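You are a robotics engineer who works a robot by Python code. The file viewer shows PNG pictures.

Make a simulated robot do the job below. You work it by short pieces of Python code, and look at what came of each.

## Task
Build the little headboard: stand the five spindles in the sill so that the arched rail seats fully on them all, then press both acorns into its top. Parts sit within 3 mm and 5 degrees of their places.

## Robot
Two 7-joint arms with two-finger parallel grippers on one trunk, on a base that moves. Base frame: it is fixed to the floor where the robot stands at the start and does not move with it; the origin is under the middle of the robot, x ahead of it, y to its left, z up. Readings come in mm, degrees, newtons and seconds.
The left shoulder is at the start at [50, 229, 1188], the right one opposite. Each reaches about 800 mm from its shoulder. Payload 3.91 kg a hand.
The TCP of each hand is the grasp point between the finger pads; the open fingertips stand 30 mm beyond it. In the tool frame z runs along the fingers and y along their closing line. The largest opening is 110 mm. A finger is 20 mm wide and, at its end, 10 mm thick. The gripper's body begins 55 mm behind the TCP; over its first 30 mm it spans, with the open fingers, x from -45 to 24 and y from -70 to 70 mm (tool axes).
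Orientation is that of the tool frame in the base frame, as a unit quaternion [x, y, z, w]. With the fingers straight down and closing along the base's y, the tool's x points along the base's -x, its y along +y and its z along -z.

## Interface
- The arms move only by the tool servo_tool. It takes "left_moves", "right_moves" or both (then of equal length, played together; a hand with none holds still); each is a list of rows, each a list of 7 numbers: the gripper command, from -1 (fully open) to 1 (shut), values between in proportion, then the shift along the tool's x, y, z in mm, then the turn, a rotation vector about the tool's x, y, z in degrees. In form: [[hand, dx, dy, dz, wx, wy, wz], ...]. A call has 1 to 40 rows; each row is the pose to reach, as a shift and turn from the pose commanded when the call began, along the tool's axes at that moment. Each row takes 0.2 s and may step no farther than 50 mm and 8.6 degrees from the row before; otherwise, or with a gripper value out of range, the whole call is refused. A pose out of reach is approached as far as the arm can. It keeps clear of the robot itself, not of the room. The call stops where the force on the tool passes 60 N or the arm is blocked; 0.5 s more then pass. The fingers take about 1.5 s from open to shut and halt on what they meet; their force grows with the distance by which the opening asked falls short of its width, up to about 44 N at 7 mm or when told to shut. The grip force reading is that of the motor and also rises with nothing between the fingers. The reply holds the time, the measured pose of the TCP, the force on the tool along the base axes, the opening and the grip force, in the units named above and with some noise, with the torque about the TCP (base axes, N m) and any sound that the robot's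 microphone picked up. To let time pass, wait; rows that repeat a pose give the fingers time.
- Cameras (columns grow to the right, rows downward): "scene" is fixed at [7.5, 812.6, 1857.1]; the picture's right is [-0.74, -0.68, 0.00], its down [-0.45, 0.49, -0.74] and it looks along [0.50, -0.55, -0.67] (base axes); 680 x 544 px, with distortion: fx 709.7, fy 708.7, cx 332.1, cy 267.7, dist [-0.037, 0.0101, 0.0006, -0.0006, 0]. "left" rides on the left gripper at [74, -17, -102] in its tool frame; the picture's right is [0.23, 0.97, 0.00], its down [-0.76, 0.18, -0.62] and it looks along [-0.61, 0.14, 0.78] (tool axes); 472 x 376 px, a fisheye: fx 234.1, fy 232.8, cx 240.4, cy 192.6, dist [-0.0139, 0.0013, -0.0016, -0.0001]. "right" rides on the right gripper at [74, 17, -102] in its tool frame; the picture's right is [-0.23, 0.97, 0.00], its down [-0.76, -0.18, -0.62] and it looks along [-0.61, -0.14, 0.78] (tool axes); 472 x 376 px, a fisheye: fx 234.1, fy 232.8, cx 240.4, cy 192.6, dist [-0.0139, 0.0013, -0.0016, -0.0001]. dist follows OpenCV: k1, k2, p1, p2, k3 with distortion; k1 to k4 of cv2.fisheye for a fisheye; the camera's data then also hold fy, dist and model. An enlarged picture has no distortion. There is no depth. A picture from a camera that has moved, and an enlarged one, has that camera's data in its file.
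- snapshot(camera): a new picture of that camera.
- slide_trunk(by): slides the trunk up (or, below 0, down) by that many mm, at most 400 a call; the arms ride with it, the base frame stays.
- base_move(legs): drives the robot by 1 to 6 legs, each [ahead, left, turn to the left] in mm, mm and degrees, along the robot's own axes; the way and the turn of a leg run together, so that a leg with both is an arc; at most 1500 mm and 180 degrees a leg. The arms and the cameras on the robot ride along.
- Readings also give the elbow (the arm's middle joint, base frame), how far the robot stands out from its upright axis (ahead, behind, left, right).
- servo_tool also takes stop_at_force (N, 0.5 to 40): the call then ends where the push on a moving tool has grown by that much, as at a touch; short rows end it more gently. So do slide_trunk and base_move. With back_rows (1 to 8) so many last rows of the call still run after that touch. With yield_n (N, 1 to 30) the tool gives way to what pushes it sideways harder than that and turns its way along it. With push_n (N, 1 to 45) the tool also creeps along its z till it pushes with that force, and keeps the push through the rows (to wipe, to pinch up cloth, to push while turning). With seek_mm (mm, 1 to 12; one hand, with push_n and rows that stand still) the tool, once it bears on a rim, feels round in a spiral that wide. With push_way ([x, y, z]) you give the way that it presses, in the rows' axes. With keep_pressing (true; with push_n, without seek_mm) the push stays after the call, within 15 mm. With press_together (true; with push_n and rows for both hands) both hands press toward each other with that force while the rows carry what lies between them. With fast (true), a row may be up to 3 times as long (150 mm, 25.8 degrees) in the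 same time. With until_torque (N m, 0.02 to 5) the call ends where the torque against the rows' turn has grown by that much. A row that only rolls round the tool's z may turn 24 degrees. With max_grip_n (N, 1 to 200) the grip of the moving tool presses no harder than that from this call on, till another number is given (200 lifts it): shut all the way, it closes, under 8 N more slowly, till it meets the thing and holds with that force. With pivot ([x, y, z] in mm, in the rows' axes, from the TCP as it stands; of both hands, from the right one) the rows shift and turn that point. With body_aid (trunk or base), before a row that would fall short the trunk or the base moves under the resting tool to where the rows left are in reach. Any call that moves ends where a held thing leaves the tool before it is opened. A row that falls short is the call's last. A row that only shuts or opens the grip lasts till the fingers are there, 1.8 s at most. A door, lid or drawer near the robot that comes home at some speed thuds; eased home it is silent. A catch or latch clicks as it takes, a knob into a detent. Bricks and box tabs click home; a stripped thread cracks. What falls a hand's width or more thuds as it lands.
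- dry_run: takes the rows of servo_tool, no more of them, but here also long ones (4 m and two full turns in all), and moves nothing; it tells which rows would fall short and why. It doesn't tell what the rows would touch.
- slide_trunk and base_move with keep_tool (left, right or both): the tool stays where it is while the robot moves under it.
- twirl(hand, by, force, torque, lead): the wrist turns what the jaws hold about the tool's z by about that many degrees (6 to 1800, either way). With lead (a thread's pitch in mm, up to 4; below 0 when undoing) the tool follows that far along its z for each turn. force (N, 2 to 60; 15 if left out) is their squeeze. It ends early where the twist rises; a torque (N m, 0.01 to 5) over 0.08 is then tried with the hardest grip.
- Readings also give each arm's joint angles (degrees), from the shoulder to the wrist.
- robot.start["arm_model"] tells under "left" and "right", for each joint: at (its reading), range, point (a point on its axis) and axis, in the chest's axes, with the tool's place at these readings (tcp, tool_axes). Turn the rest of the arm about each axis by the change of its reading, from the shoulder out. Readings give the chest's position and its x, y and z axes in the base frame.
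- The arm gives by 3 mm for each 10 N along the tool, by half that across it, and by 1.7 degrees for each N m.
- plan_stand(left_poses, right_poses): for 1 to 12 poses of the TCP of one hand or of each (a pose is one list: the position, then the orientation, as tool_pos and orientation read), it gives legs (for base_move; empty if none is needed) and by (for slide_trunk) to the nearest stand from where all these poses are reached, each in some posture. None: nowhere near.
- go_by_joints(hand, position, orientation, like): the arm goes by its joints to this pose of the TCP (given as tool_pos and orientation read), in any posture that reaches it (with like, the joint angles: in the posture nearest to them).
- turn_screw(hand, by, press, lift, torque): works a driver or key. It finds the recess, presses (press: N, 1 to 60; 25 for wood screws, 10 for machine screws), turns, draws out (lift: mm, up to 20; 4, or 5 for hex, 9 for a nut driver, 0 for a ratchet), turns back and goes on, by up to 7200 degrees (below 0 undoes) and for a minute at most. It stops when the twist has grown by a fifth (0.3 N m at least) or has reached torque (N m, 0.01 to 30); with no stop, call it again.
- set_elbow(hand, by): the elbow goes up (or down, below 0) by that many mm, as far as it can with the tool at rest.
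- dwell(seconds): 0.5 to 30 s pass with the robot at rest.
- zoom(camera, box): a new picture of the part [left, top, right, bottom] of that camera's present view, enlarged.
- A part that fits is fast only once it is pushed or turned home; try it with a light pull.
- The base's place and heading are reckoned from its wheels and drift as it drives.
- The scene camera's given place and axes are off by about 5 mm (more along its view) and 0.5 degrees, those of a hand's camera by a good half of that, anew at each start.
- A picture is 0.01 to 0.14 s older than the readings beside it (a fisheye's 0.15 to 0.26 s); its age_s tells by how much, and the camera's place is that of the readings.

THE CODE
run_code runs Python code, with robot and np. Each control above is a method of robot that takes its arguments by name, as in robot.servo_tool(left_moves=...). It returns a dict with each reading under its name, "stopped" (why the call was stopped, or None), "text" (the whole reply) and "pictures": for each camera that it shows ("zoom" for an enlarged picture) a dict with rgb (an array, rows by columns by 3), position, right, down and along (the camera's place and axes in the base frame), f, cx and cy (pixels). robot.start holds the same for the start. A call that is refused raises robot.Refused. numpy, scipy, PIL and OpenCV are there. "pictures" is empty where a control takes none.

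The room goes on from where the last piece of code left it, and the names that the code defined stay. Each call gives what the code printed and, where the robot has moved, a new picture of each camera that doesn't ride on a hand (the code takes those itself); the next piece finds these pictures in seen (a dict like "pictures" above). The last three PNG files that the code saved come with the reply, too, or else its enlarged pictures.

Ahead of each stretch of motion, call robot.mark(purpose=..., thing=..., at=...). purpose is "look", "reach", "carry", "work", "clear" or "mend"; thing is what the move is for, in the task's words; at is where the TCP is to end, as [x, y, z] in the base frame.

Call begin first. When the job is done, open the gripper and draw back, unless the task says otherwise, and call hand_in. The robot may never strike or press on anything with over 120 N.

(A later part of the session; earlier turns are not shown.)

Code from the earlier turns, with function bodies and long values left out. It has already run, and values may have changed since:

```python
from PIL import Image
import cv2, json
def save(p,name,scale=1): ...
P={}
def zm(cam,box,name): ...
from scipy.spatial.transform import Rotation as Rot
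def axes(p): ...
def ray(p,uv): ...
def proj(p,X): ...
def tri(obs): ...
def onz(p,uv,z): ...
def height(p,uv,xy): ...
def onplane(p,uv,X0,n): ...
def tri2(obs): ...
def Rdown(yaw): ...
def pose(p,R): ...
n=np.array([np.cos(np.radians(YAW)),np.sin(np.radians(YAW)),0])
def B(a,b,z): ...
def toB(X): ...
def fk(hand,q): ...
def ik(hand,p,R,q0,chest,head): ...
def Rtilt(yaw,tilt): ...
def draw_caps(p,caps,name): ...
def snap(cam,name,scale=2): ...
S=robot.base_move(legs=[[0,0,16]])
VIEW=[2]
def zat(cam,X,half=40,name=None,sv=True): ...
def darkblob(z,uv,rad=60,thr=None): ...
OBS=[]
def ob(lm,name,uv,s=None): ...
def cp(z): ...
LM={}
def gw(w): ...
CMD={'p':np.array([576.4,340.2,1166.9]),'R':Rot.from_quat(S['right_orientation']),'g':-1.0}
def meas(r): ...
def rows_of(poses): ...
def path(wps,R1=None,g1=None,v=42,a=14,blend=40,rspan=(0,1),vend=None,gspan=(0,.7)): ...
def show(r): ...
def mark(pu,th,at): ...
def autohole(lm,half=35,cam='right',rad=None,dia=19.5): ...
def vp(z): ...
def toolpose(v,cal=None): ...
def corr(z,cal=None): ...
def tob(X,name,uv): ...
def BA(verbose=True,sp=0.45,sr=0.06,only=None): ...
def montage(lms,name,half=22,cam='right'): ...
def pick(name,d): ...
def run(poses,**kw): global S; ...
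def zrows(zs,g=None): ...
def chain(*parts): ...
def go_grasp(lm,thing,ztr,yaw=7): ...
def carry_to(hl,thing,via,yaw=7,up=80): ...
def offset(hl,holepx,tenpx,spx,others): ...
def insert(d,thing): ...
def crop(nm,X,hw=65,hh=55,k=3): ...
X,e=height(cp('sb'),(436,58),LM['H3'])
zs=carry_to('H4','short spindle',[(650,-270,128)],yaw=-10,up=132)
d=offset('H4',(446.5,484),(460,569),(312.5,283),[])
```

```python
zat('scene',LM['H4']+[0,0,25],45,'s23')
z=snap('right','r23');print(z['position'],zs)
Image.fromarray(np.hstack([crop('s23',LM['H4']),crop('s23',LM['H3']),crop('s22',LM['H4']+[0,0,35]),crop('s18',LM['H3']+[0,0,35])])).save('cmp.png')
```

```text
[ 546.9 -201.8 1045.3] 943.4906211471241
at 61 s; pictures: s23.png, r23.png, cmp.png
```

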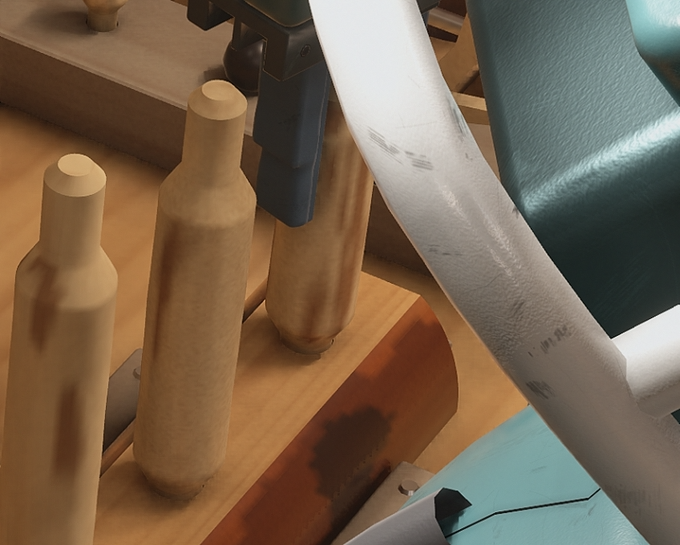

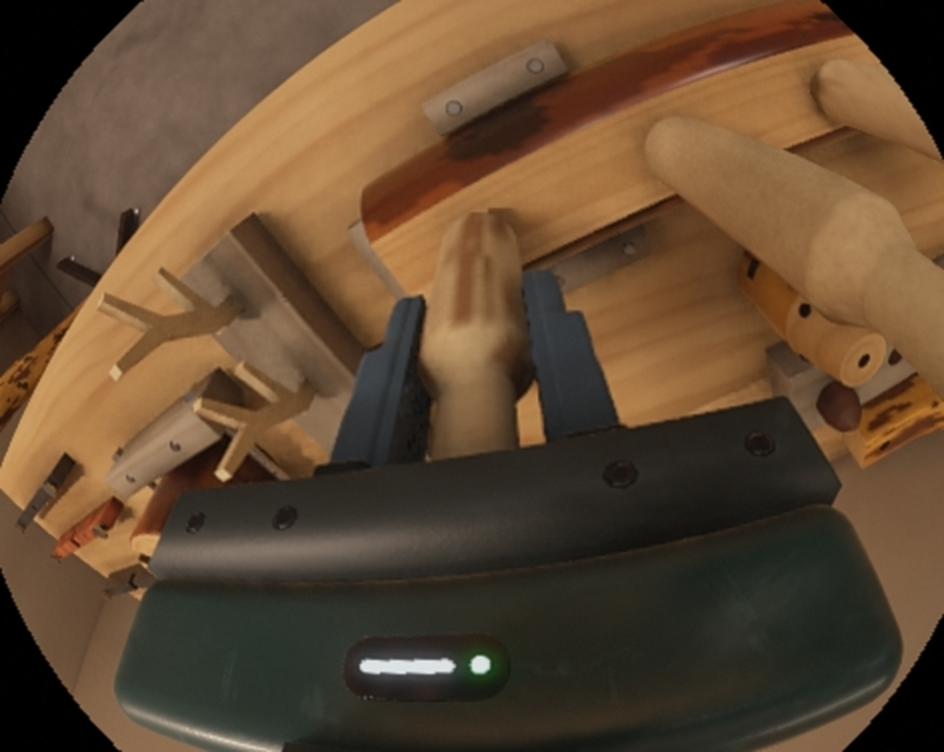

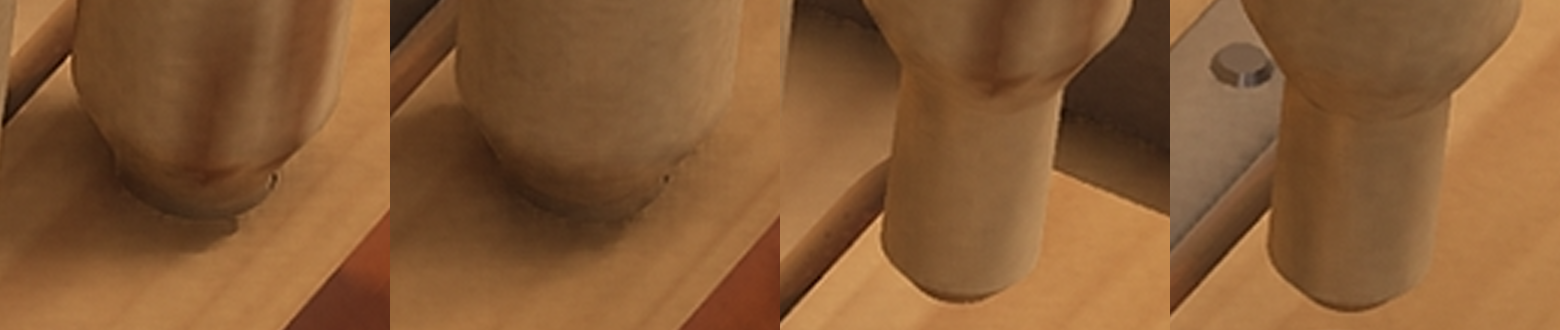

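```python
CMD['p']=CMD['p']+B(-.5,.4,-.7)
mark('clear','short spindle',CMD['p']+[0,0,100])
z_=CMD['p'][2]-2.5
run(zrows([z_])+zrows([z_],gw(58)))
g0=go_grasp('T1','short spindle',(1112,1080))
zat('scene',LM['H2']+[0,0,100],65,'sc');snap('right','rc')
```

```text
t 61.9 B [ 581.11 -306.12  939.  ] err [-0.24  0.51 -2.  ] rerr [-0.  -0.  -0.1] F [-0.88  0.21 -0.4 ] M [-0.01  0.01  0.01] w 58.1 0.1 chest [192.6, 180.1, 1187.2]
  q [84.7, 118.0, -98.0, 114.7, -93.1, 77.5, -148.4]
  > right joints allow a turn about the tool's z of: [320.0, -20.0]
23 every row is in reach
t 67.4 B [795.23 142.31 936.5 ] err [ 1.6   0.54 -0.62] rerr [-0.12 -0.11 -0.12] F [-0.99  0.13  0.9 ] M [0.05 0.   0.02] w 30.2 43.9 chest [192.1, 178.8, 1186.4]
  q [80.4, 31.7, -85.5, 75.5, -97.8, 87.6, -118.6]
  > right joints allow a turn about the tool's z of: [290.0, -50.0]
at 67 s; pictures: scene, sc.png, rc.png
```

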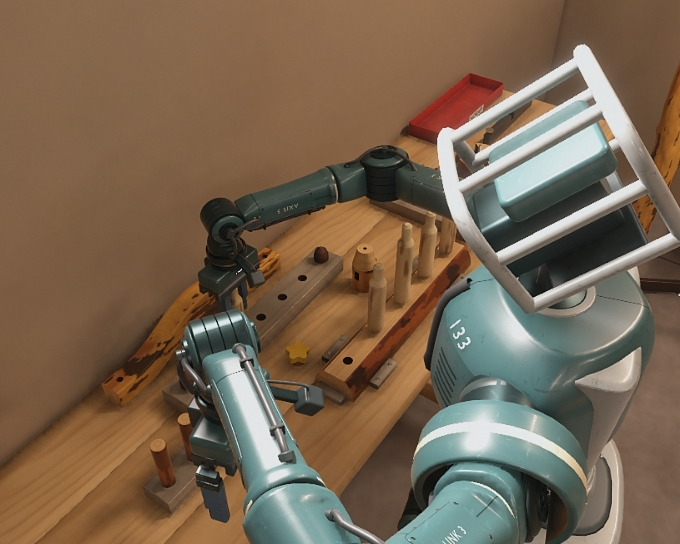

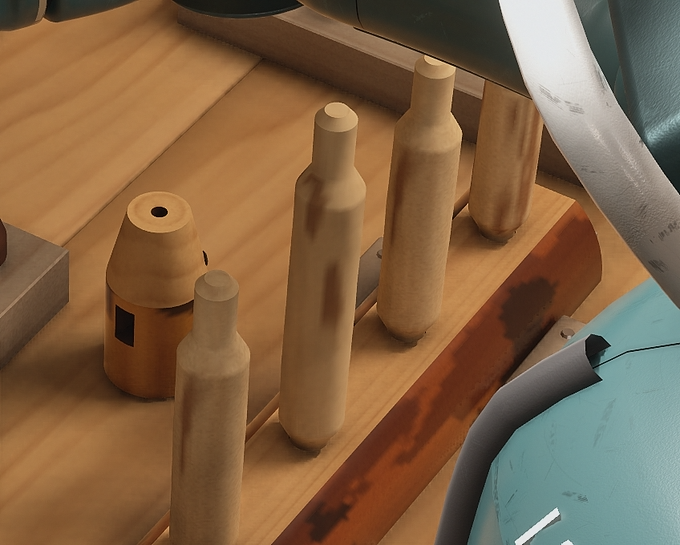

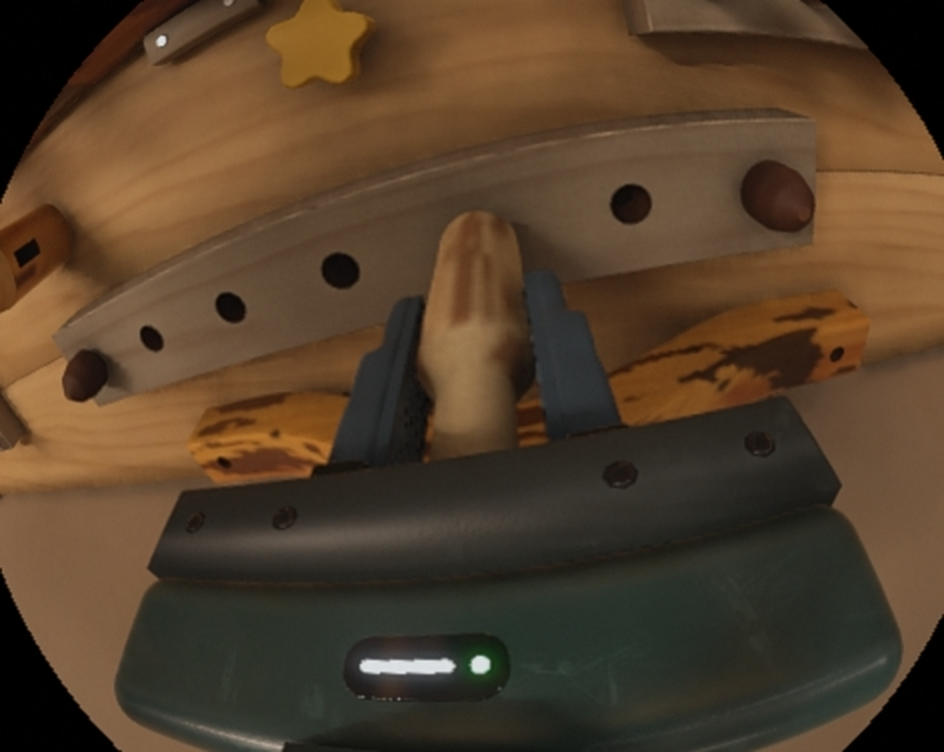

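```python
print('elbow',toB(S['right_elbow']))
montage(['A0','A1','RL','RR','K0','K2'],'m25')
zat('right',LM['RL']-[0,0,0],50,'railL25');zat('right',LM['RR']-[0,0,0],50,'railR25')
Image.open('m25.png').save('m25b.png')
```

```text
elbow [ 630.23 -107.65 1140.9 ]
at 67 s; pictures: railL25.png, railR25.png, m25b.png
```

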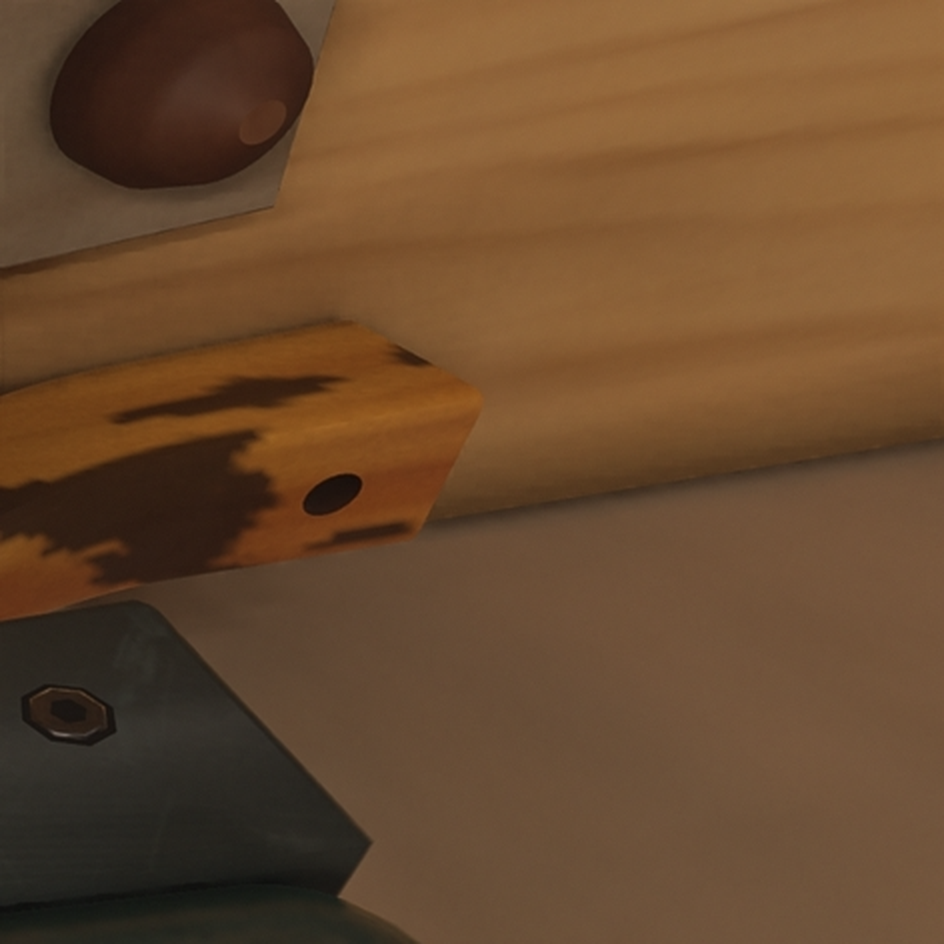

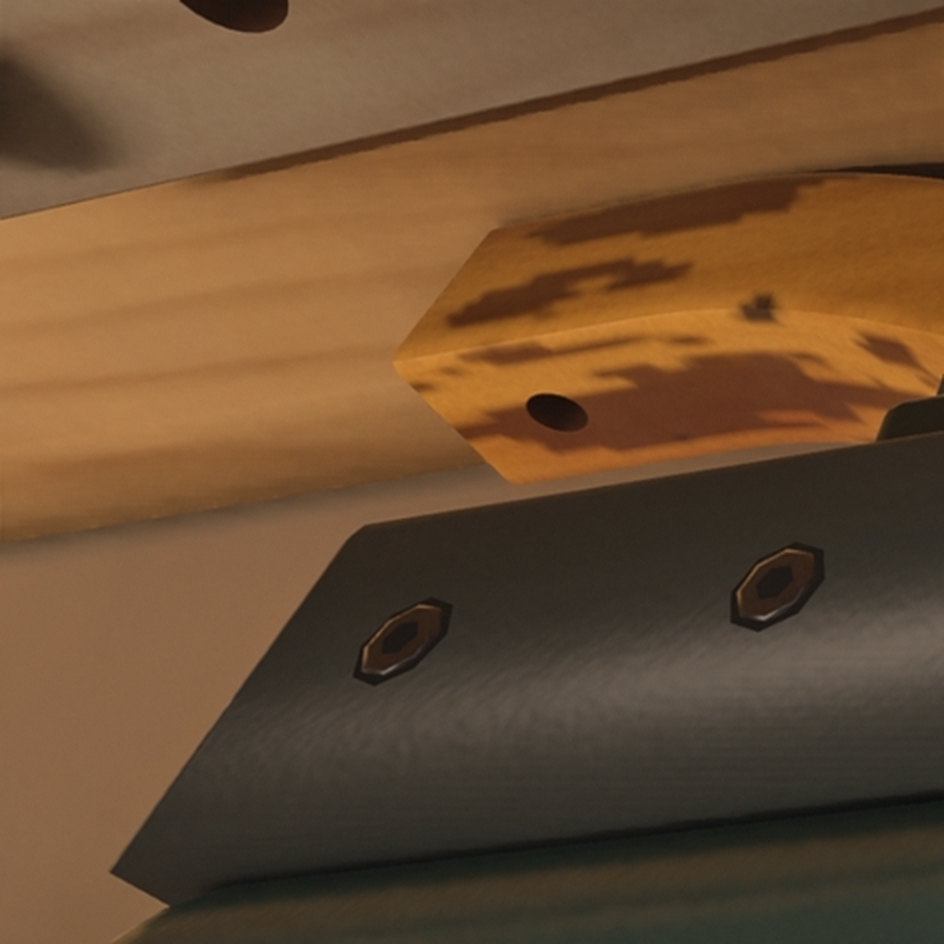

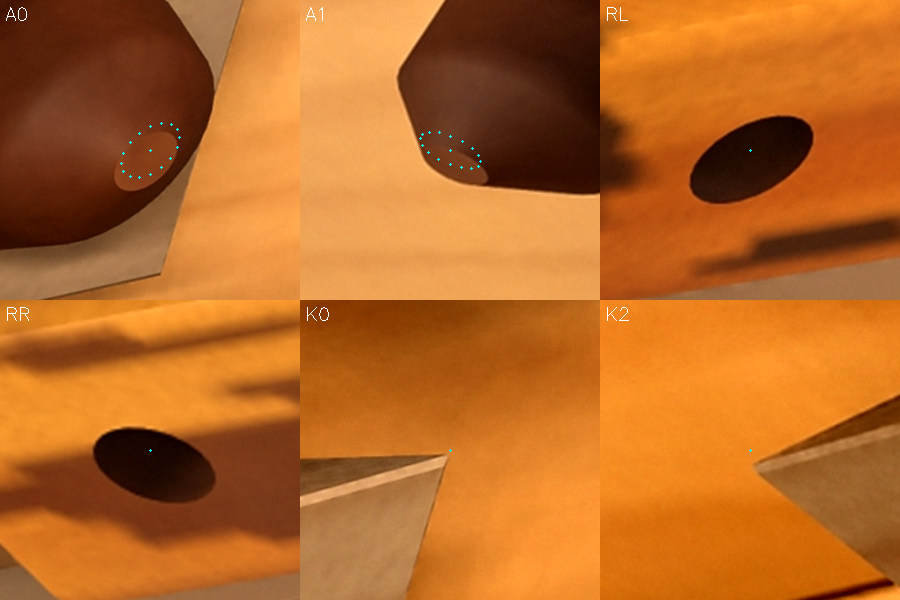

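```python
zs=carry_to('H0','short spindle',[(690,108,76)],yaw=7,up=78)
print('elbow',toB(S['right_elbow']))
```

```text
12 every row is in reach
t 70.3 B [583.63  75.55 990.9 ] err [-0.89  1.43 -0.22] rerr [-0.23  0.02 -0.12] F [0.36 0.46 0.2 ] M [-0.01  0.03 -0.04] w 30.2 43.9 chest [192.0, 178.9, 1186.6]
  q [81.7, 54.9, -82.3, 132.0, -92.8, 94.1, -85.5]
  > right joints allow a turn about the tool's z of: [250.0, -80.0]
elbow [ 586.95 -225.91 1164.4 ]
at 70 s; pictures: scene, r26.png, s26.png, z26.png
```

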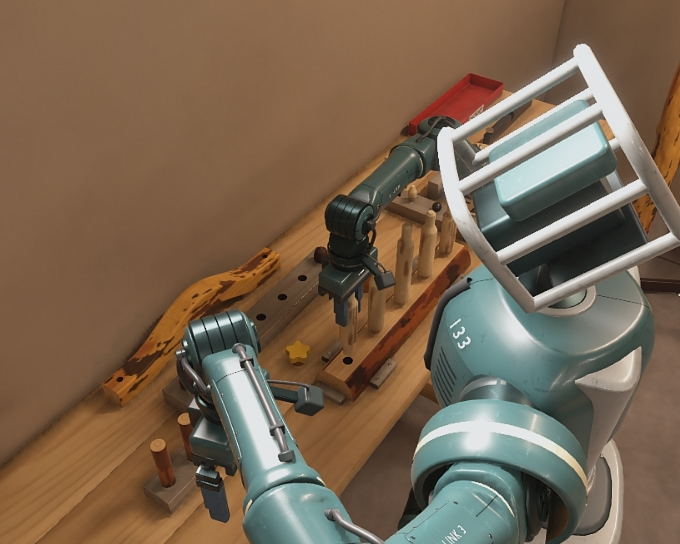

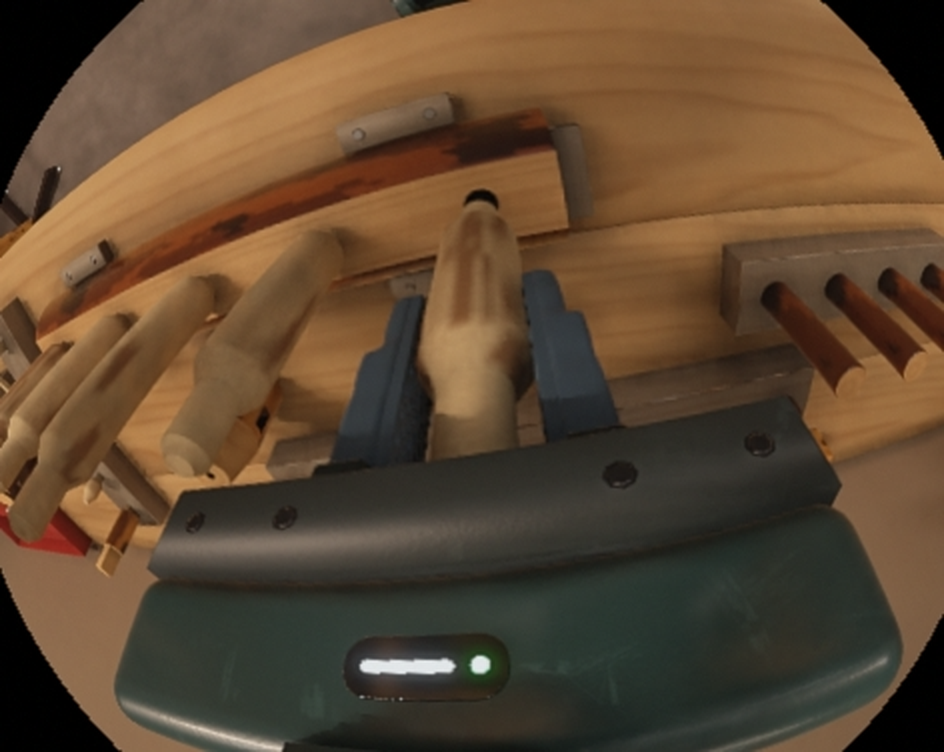

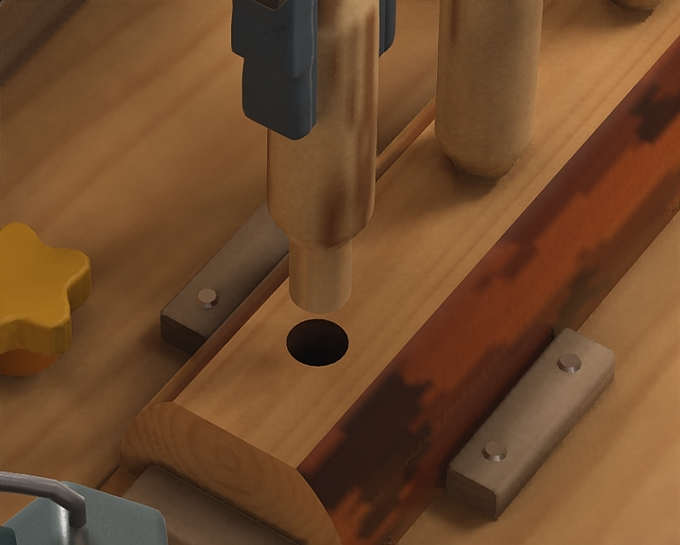

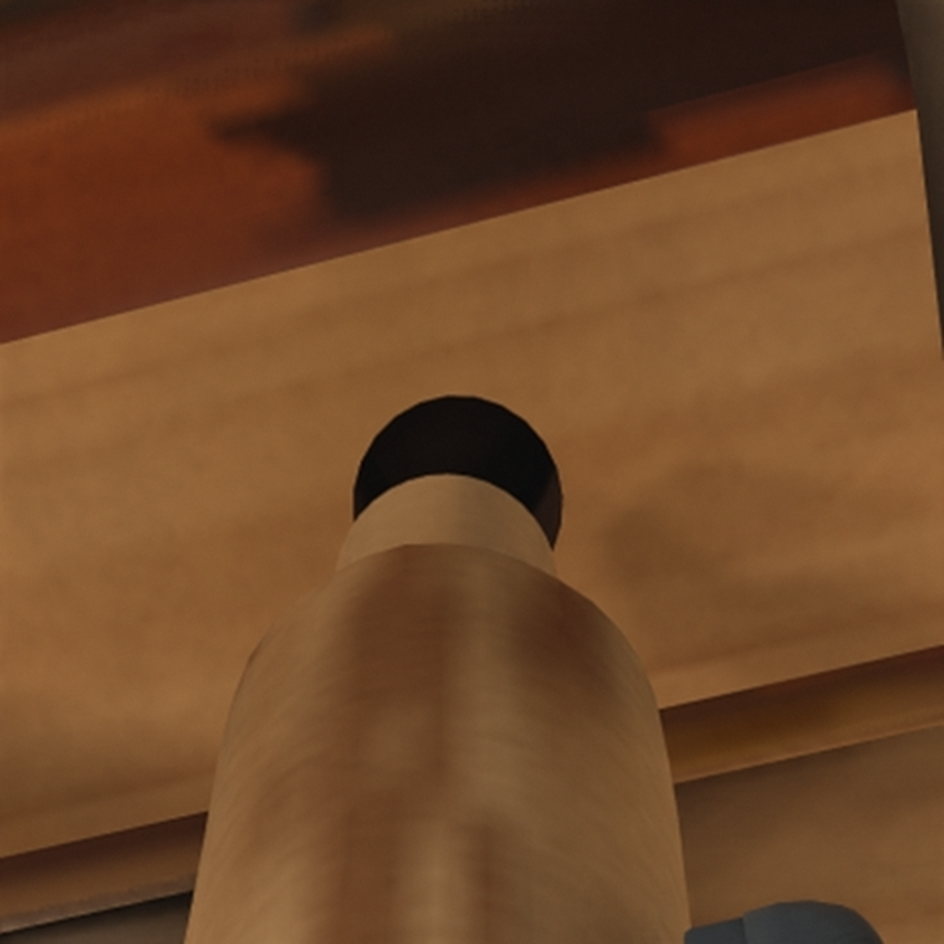

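```python
pick('m25',{'A0':(146,161),'A1':(456,165),'RL':(751,160),'RR':(154,465),'K0':(445,459),'K2':(757,467)})
d=offset('H0',(458,500),(446.5,588),(320.5,290),[])
LM['S1']=np.r_[LM['H1'][:2],1014.8];ob('S1','sa',(265,215))
montage(['S1','S2'],'m26',30)
assert np.linalg.norm(d[:2])<4
t=CMD['p']-np.r_[d[:2],0]
mark('carry','short spindle',np.r_[t[:2],zs])
r=run(path([t-[0,0,10],np.r_[t[:2],zs-7]],v=5,a=5,blend=4),stop_at_force=10);z_=meas(r)[0][2];print('expected',zs,'got',z_,toB(S['right_elbow']))
assert abs(z_-zs)<3.5
mark('clear','short spindle',CMD['p']+[0,0,100])
run(zrows([z_-1.5])+zrows([z_-1.5],gw(58)))
zat('scene',LM['H1']+[0,0,70],65,'sd')
for nm,uv in [('railL25',(440,522)),('railL25',(940,440)),('railR25',(0,545)),('railR25',(470,467)),('a0_3',(940,748)),('a0_3',(560,815))]:
    print('wall',toB(onz(cp(nm),np.array(uv)/2,800)))
for nm,uv,zz in [('railL25',(483,398),841),('railL25',(416,535),841),('railL25',(352,322),800),('railR25',(393,362),841),('railR25',(510,484),841),('railR25',(496,229),800)]:
    print('rail corner',toB(onz(cp(nm),np.array(uv)/2,zz)))
print(toB(LM['RL']),toB(LM['RR']))
```

```text
scene [-5.48 -1.52 -5.82 -0.11 -0.59 -0.51] [2.16 1.51 1.97 0.07 0.11 0.07]
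right [-2.2   0.54  0.15 -0.17 -0.    0.02] [0.46 0.34 0.68 0.09 0.06 0.06]
('v', 22) [ 0.52  0.04  0.12  0.   -0.02  0.  ] 
('v', 25) [-0.98  0.23 -0.42  0.02  0.03 -0.08] 
('v', 26) [ 0.16 -0.5   0.06 -0.02 -0.01  0.  ] 
H0 [584.81  74.31 843.46] [0.55 0.39 0.84]
H1 [583.68 -20.49 843.48] [0.54 0.38 0.85]
H2 [ 582.62 -115.38  843.5 ] [0.56 0.43 0.86]
H3 [ 582.2  -210.45  843.43] [0.56 0.46 0.86]
H4 [ 581.65 -305.71  843.38] [0.58 0.53 0.86]
rms 0.67480852092517 [('K0', 'scene', 0, 2.1), ('K1', 'scene', 0, 1.5), ('T4', 'right', 3, 1.4), ('T1', 'right', 1, 1.4)]
tool res [0.83 0.55 0.74 0.44 1.05 1.1  1.18 1.22 1.08]
tenon [584.53  73.39 867.29] [0.22 0.22] off [-0.28 -0.92 23.83] tool [585.03  73.69 990.54] in hand [  -0.51   -0.3  -123.25] cmd err [ 0.52 -0.43 -0.57] [-0.27  0.01 -0.16]
t 73.3 B [584.17  76.59 942.  ] err [-0.63  1.55  0.  ] rerr [-0.24 -0.1  -0.12] F [ 0.83 -0.61  0.6 ] M [-0.01 -0.02  0.02] w 30.1 43.7 chest [191.9, 178.9, 1186.5]
  q [75.7, 54.5, -86.4, 130.8, -101.5, 89.6, -86.1]
  > right joints allow a turn about the tool's z of: [260.0, -80.0]
  > stopped in row 12 (right hand): the force on the tool changed by as much as was asked; the commanded pose now lies on the row's line, as far along as the tool got
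expected 943.1178609497997 got 942.0 [ 581.12 -221.03 1140.3 ]
t 74.1 B [585.28  75.85 939.6 ] err [ 0.48  0.8  -0.9 ] rerr [-0.24 -0.1  -0.12] F [-0.11 -0.09  0.3 ] M [ 0.01 -0.02 -0.05] w 58.1 0.0 chest [192.0, 178.9, 1186.6]
  q [75.4, 54.5, -86.5, 130.7, -101.8, 89.4, -86.2]
  > right joints allow a turn about the tool's z of: [260.0, -80.0]
wall [961.64 422.98 800.  ]
wall [962.55 549.06 800.  ]
wall [ 953.65 -315.12  800.  ]
wall [ 954.58 -160.29  800.  ]
wall [963.7  483.63 800.  ]
wall [960.3  376.44 800.  ]
rail corner [883.32 372.51 841.  ]
rail corner [923.58 373.27 841.  ]
rail corner [883.42 373.78 800.  ]
rail corner [880.84 -98.23 841.  ]
rail corner [ 921.99 -100.15  841.  ]
rail corner [880.54 -97.83 800.  ]
[903.32 346.74 842.35] [901.25 -72.92 842.49]
at 74 s; pictures: scene, m26.png, sd.png
```

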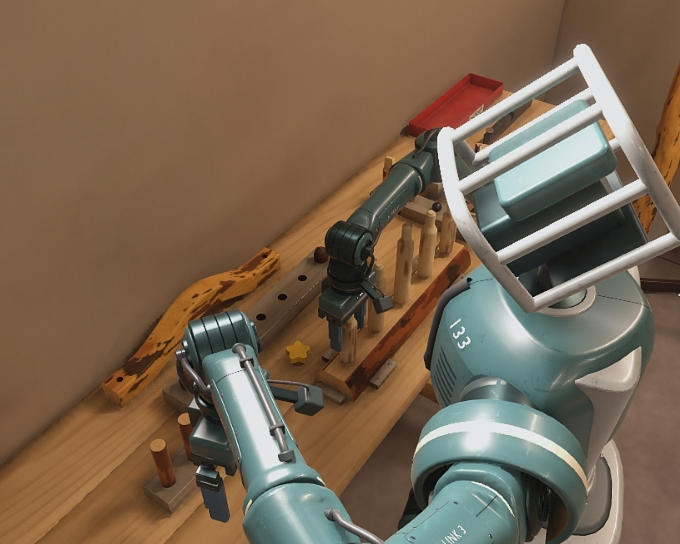

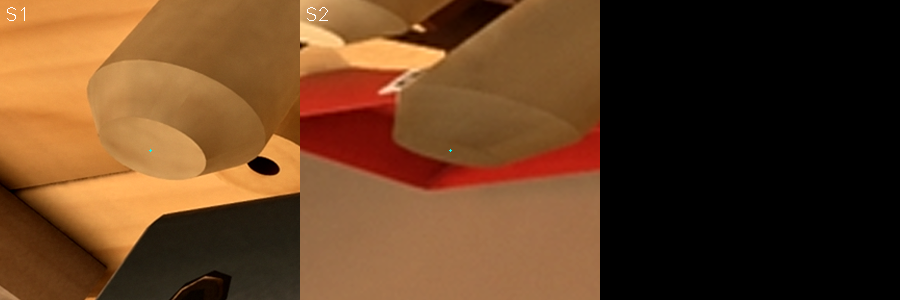

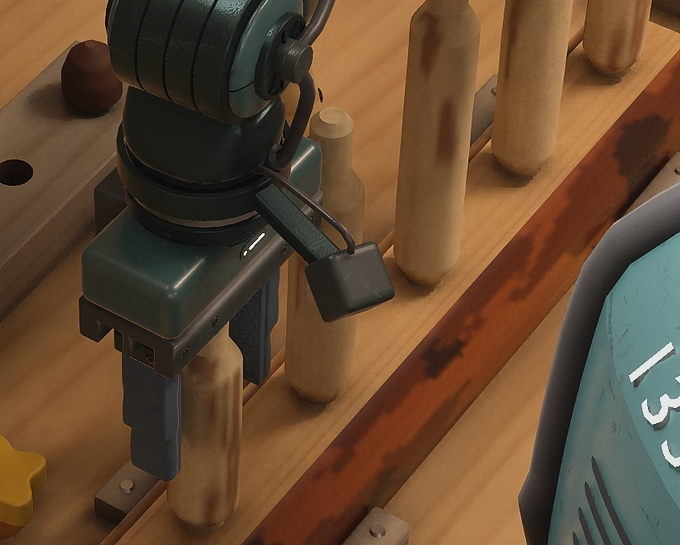

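```python
pick('m26',{'S1':(153,148)})
p,R=toolpose(3)
for a,b in [((187,177),(842,487)),((190,240),(788,397)),((216,196),(759,443)),((272,154),(620,474))]:
    X,e=tri([(cp('sf_3'),a),(cp(dict(P['r3'],cam='right',view=3)),np.array(b)/2)]);print(R.inv().apply(X-p),e)
for uv,y in [((55,117),56),((66,178),56),((47,40),56),((165,332),45),((228,357),45),((147,215),45)]:
    print(R.inv().apply(onplane(cp('sf_3'),uv,p+R.apply([0,y,0]),R.apply([0,1,0]))-p))
for uv in [(662,298),(745,300),(790,390),(838,390),(943,590),(850,695)]:
    print('finger',R.inv().apply(onplane(cp('f_3'),np.array(uv)/2,p+R.apply([10,0,0]),R.apply([1,0,0]))-p))
ur=LM['RL']-LM['RR'];ur[2]=0;ur/=np.linalg.norm(ur);nr=np.array([ur[1],-ur[0],0]);RC=(LM['RL']+LM['RR'])/2;yr=np.degrees(np.arctan2(nr[1],nr[0]))
Hs=np.array([LM[f'H{i}'] for i in range(5)]);us=np.polyfit(-np.arange(5.),Hs,1)[0];print('pitch',np.linalg.norm(us));us[2]=0;us/=np.linalg.norm(us);ns=np.array([us[1],-us[0],0]);ys=np.degrees(np.arctan2(ns[1],ns[0]));HC=Hs.mean(0)
print('rail yaw',yr,'sill yaw',ys,toB(RC),toB(HC))
def Rrail(yaw,tilt): return Rot.from_euler('z',yaw,degrees=True)*Rot.from_euler('y',-tilt,degrees=True)*Rdown(-90)
q=np.array(S['right_joint angles']);ch=np.array(S['chest position'])
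for tl in (5,8,10):
    print(tl,[ (x if i!=2 else toB(x)) for i,x in enumerate(ik('right',np.r_[RC[:2],880]-nr*80*np.sin(np.radians(tl)),Rrail(yr,tl),np.array([78,25,-87,50,-100,75,-40.]),ch,24.6))])
```

```text
[ 23.17  53.74 -74.38] [0.2 0.2]
[ 21.5   55.45 -54.29] [0.14 0.14]
[ 22.81  45.6  -62.84] [0.21 0.21]
[ 22.79  24.98 -62.83] [0.29 0.29]
[-21.14  56.   -75.32]
[-22.11  56.   -54.57]
[ -17.62   56.   -101.78]
[-9.06 45.    0.47]
[14.71 45.   -2.66]
[ -6.59  45.   -41.78]
finger [10.   29.42 28.53]
finger [10.   38.3  23.38]
finger [10.   38.44  1.59]
finger [10.   42.71 -0.23]
finger [ 10.    42.32 -32.3 ]
finger [ 10.    32.75 -41.79]
pitch 95.00418951006968
rail yaw 7.0164628080078755 sill yaw 6.830110011021058 [902.28 136.91 842.42] [ 582.99 -115.54  843.45]
5 [array([ 77.82,  16.11, -87.48,  35.89, -99.34,  76.08, -51.69]), np.float64(0.008918815229094617), array([ 632.19,  -26.3 , 1123.45])]
8 [array([  77.73,   19.84,  -88.68,   44.4 , -101.71,   73.93,  -46.16]), np.float64(0.00308734684047554), array([ 633.18,  -46.52, 1123.61])]
10 [array([  77.68,   21.82,  -89.38,   49.06, -103.54,   72.6 ,  -42.88]), np.float64(0.0008612920404991434), array([ 633.18,  -57.27, 1123.81])]
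at 74 s; pictures: none, as the robot has not moved
```

```python
CMD['R']=Rot.from_rotvec(np.radians(B(-.2,-.05,-.13)))*CMD['R']
TL=7
gr=np.r_[RC[:2],880.5]-nr*9.7
mark('reach','arched rail',gr)
ps=path([np.r_[CMD['p'][:2],1062],gr-nr*22+[0,0,130],gr+[0,0,62],gr],Rrail(yr,TL),gw(76),v=36,a=10,blend=[30,45,25],rspan=(.17,.78),gspan=(.3,.7))
print(len(ps),robot.dry_run(right_moves=rows_of(ps))['text'])
box=np.array([[x,y,z] for x in(-45,24) for y in(-56,56) for z in(-54,-110)]+[[x,y,z] for x in(55,95) for y in(0,36) for z in(-85,-125)]+[[x,y,30] for x in(-10,10) for y in(-50,50)],float)
for p,R,g in ps: print(toB(p),round(max((p+R.apply(box))@n),1))
run(ps);print('elbow',toB(S['right_elbow']))
snap('right','r29');zat('scene',gr+[0,0,30],80,'s29');zat('scene',HC+[0,0,130],65,'se')
```

```text
22 every row is in reach
[584.8   75.05 946.  ] 630.2
[584.8   75.05 959.35] 630.2
[584.8   75.05 980.56] 630.2
[ 584.8    75.05 1008.83] 630.2
[ 585.03   75.1  1037.1 ] 632.0
[ 601.1    78.59 1057.15] 654.6
[ 628.45   84.52 1054.13] 687.3
[ 655.66   90.42 1049.23] 718.7
[ 682.87   96.33 1044.33] 748.9
[ 710.09  102.24 1039.42] 777.8
[ 737.3   108.14 1034.52] 805.3
[ 764.51  114.05 1029.61] 831.5
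[ 791.73  119.95 1024.71] 856.4
[ 818.94  125.86 1019.81] 879.9
[ 845.76  131.54 1013.14] 901.9
[869.01 135.75 998.05] 922.5
[882.53 137.01 973.57] 935.9
[889.94 136.97 946.31] 943.3
[892.57 136.96 918.2 ] 945.9
[892.58 136.96 897.78] 945.9
[892.58 136.96 885.21] 945.9
[892.58 136.96 880.5 ] 945.9
t 79.1 B [893.45 138.6  878.8 ] err [ 0.87  1.64 -1.7 ] rerr [ 0.2  -0.16  0.22] F [-0.33  1.35 -0.6 ] M [ 0.    0.01 -0.02] w 74.8 0.1 chest [192.0, 178.9, 1186.6]
  q [75.9, 18.7, -83.4, 41.9, -104.9, 76.0, -48.5]
  > right joints allow a turn about the tool's z of: [220.0, -120.0]
elbow [ 632.24  -40.77 1117.9 ]
at 79 s; pictures: scene, r29.png, s29.png, se.png
```

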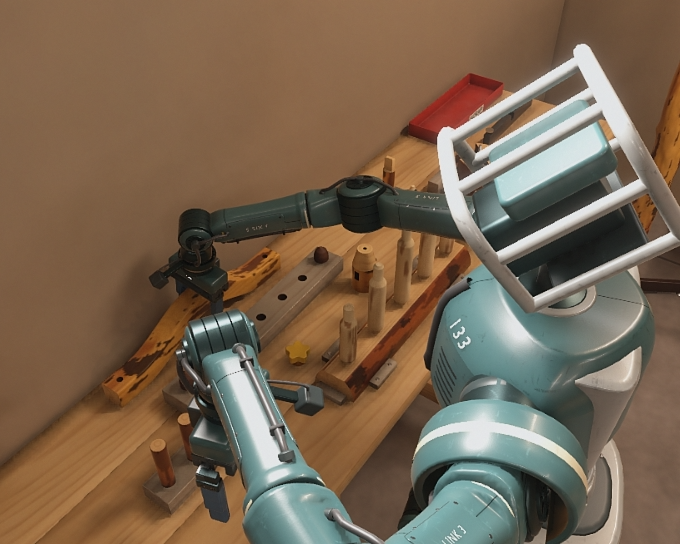

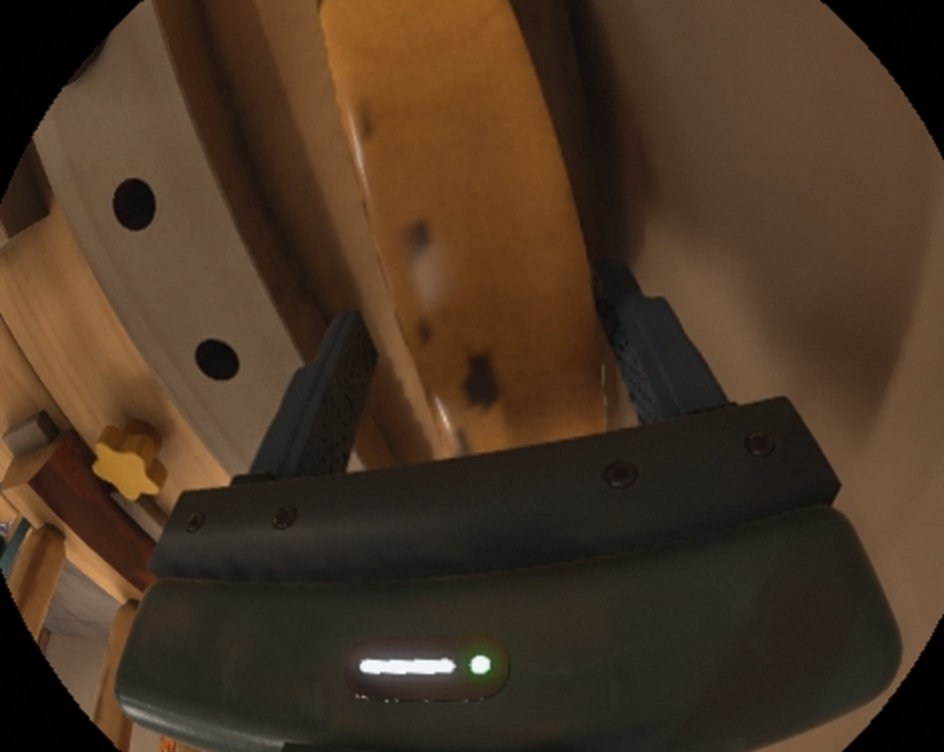

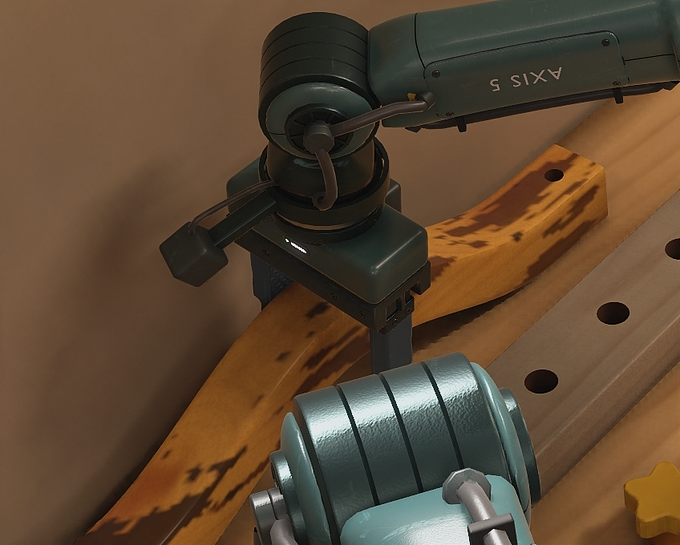

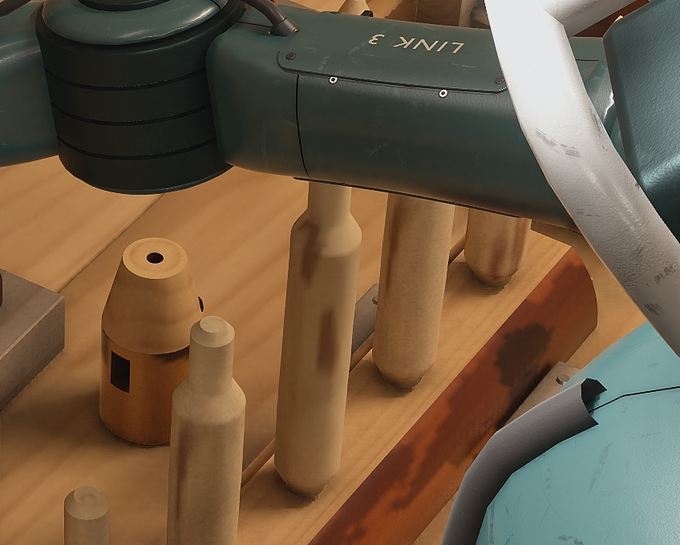

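```python
zat('right',np.r_[RC[:2],899]+ur*25,90,'top29',False)
print(toB(vp(P['top29'])[0]-CMD['p']))
CMD['p']=CMD['p']+B(.3,.8,-1.0)
mark('reach','arched rail',gr)
run([(gr,CMD['R'],gw(66)),(gr,CMD['R'],gw(58)),(gr,CMD['R'],gw(50)),(gr,CMD['R'],1.0)])
snap('right','r30');zat('scene',gr+[0,0,0],100,'s30');zat('right',np.r_[RC[:2],899]+ur*25,90,'top30')
```

```text
[ 0.72 -0.23 -1.92]
t 80.5 B [891.41 136.84 880.9 ] err [-1.17 -0.11  0.4 ] rerr [0.23 0.16 0.06] F [-0.65 -0.32 -0.2 ] M [ 0.03  0.03 -0.02] w 44.1 44.9 chest [192.1, 178.9, 1186.6]
  q [76.0, 19.0, -83.4, 42.4, -104.8, 76.3, -48.3]
  > right_mean force: [0.47, -0.03, 0.52]
  > right joints allow a turn about the tool's z of: [220.0, -120.0]
at 81 s; pictures: scene, r30.png, s30.png, top30.png
```

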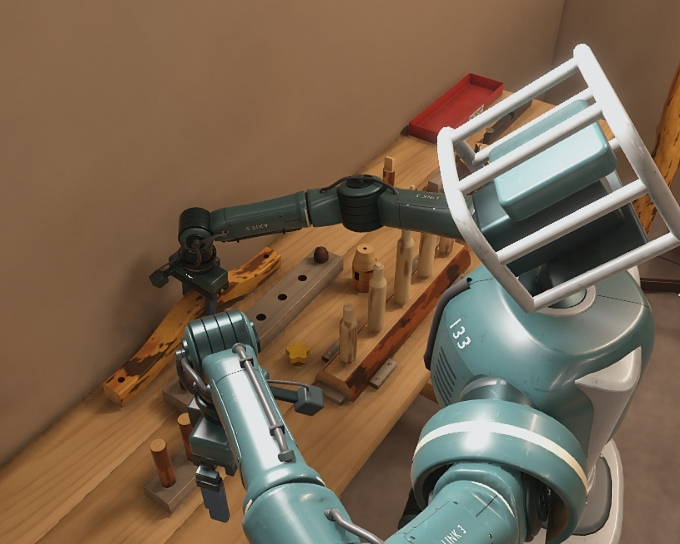

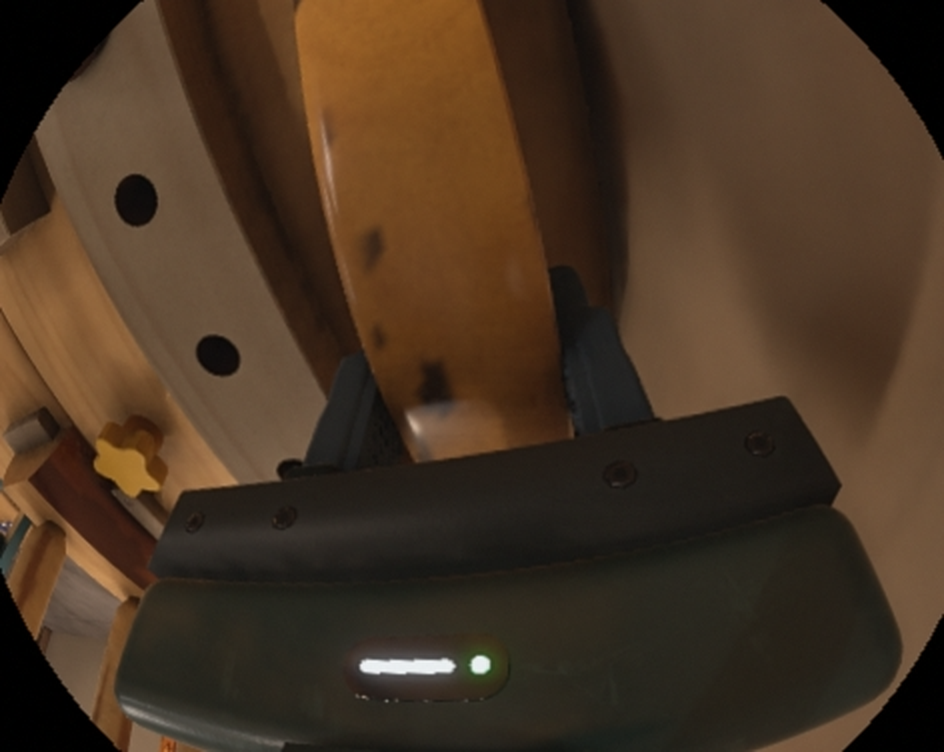

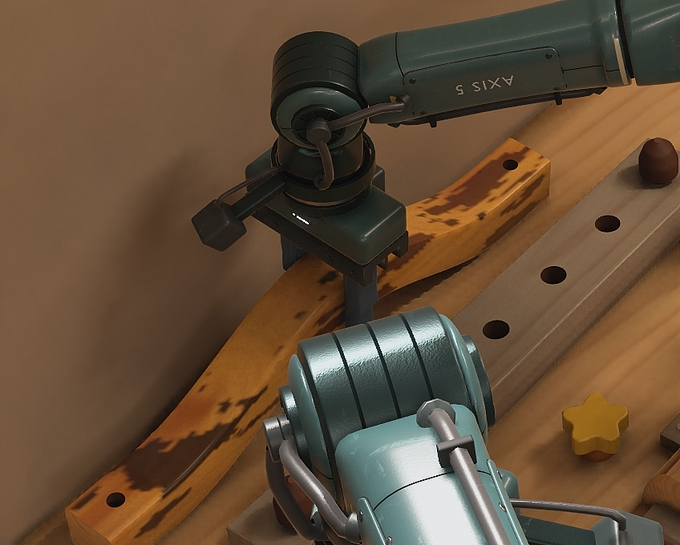

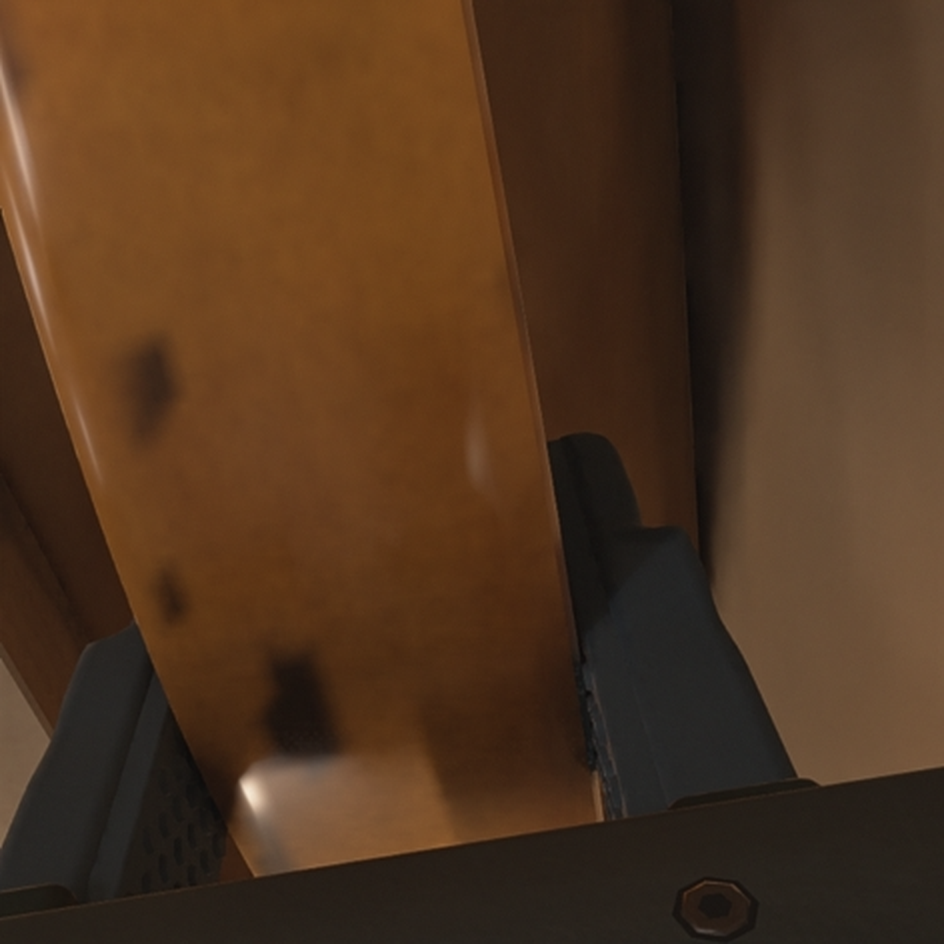

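```python
piv=np.r_[RC[:2],800]-nr*20
for l in ('RL','RR'):
    z=zat('scene',LM[l],45,'s30'+l)
    for a in (0,5,7,9):
        X=piv+Rot.from_rotvec(-ur*np.radians(a)).apply(LM[l]-piv);print(l,a,proj(cp(z),X))
    print(darkblob(z,proj(cp(z),X),rad=34,thr=55))
```

```text
RL 0 [316.43 303.31]
RL 5 [323.91 305.5 ]
RL 7 [327.06 306.63]
RL 9 [330.28 307.9 ]
(np.float64(6.223493573028134), array([324.5, 305.6]), array([31.19, 40.67]))
RR 0 [315.44 298.01]
RR 5 [323.29 298.57]
RR 7 [326.53 299.03]
RR 9 [329.83 299.62]
(np.float64(5.9251570230422494), array([323.98, 298.69]), array([23.16, 32.6 ]))
at 81 s; pictures: s30RL.png, s30RR.png
```

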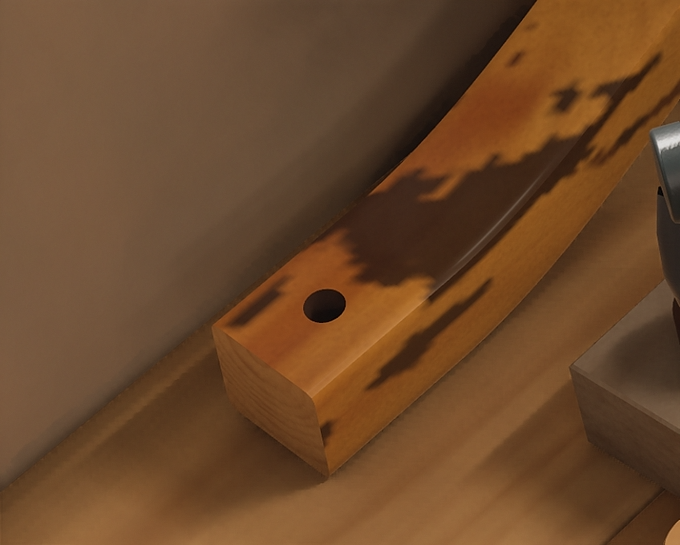

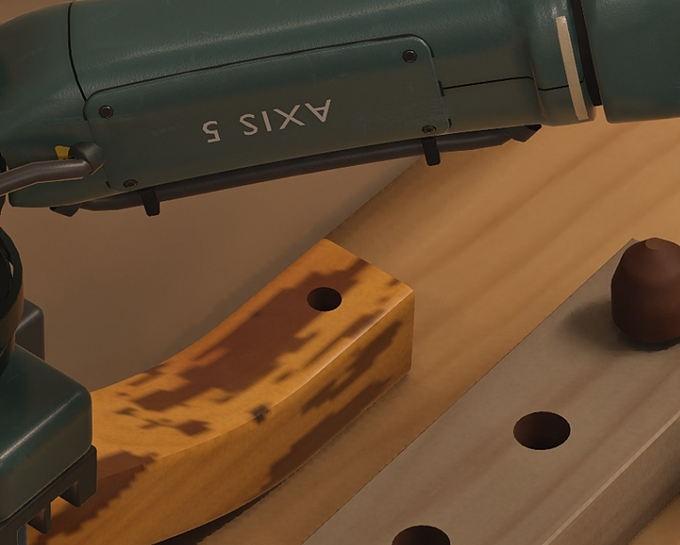

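```python
for k,v in (('r29',29),('r30',30),('rc',25),('rb',21)): P[k]['cam']='right';P[k]['view']=v
print(VIEW)
for l,t_ in (('Q1','T1'),('Q2','T2'),('Q3','T3')): LM[l]=np.r_[LM[t_][:2],834]
for nm,lst in [('r29',[('Q1',(134,204)),('Q2',(217,359))]),('r30',[('Q1',(136,200)),('Q2',(218,355))]),('rc',[('Q2',(340,270)),('Q3',(230,307))]),('rb',[('Q2',(629,205))])]:
    for l,uv in lst:
        b=darkblob(P[nm],np.array(uv)/2,rad=19);print(nm,l,b[1] if b else None,proj(cp(nm),LM[l]))
        if b: OBS.append((l,P[nm],b[1]))
b=darkblob(P['s30RR'],np.array([542,431.]),rad=45,thr=95);print(b,proj(cp('s30RR'),np.r_[LM['T4'][:2],834]))
autohole('Q1',dia=19.3);autohole('Q2',dia=19.3)
BA(only='QR')
def spot(nm,uv,rad=34):
    g=cv2.GaussianBlur(P[nm]['rgb'][:,:,0].astype(np.float32),(0,0),1.5);x0,y0=int(uv[0]-rad),int(uv[1]-rad);s=g[y0:y0+2*rad,x0:x0+2*rad]
    thr=(np.percentile(s,70)+g[int(uv[1]),int(uv[0])])/2
    nl,lab=cv2.connectedComponents((s<thr).astype(np.uint8));m=lab==lab[rad,rad];ys_,xs_=np.nonzero(m);return np.array([xs_.mean()+x0,ys_.mean()+y0]),m.sum()
Image.fromarray(np.hstack([P['top29']['rgb'],P['top30']['rgb']])).save('cmp.png')
```

```text
[30]
r29 Q1 [ 66.77 101.83] [108.62 178.52]
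r29 Q2 [108.07 179.49] [147.92 236.88]
r30 Q1 [67.68 99.7 ] [110.07 175.37]
r30 Q2 [108.52 177.37] [148.94 234.12]
rc Q2 [169.76 134.9 ] [170.83 134.04]
rc Q3 [114.89 153.29] [115.96 152.32]
rb Q2 [314.34 102.23] [314.28 102.15]
(np.float64(0.8085272856149437), array([541.55, 430.33]), array([38.71, 57.03])) [542.54 434.67]
Q1 [267.69 236.87] [ 97.97 144.47] (np.float64(15.249141561945988), array([259.06, 249.44]), array([101.27, 150.39])) True
Q2 [261.48 205.75] [ 78.47 122.52] None False
scene [-6.67 -2.39 -2.49 -0.07 -0.5  -0.39] [2.21 1.52 1.94 0.07 0.11 0.07]
right [-1.47  1.6  -1.93 -0.03  0.12 -0.07] [0.54 0.46 0.87 0.09 0.06 0.06]
('v', 26) [ 0.02 -0.63  0.05 -0.02 -0.   -0.  ] 
('v', 29) [ 0.68 -1.17  0.05 -0.08 -0.05  0.11] 
('v', 30) [ 0.92 -1.1  -0.03  0.04  0.02 -0.03] 
Q1 [-25677.33 -16431.86 -36563.47] [4.92e+08 4.03e+08 7.61e+08]
Q2 [783.57 130.79 818.93] [1.5  1.66 2.58]
RL [901.26 348.79 844.15] [0.83 0.6  1.07]
RR [900.15 -70.89 843.69] [0.93 0.78 1.19]
rms 21.19970636831569 [('Q1', 'right', 30, 142.1), ('Q1', 'right', 29, 138.0), ('Q2', 'right', 25, 101.8), ('Q2', 'right', 21, 80.4)]
tool res [0.8  0.37 2.1  0.25 0.7  1.27 1.11 0.72 2.91]
at 81 s; pictures: cmp.png
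```

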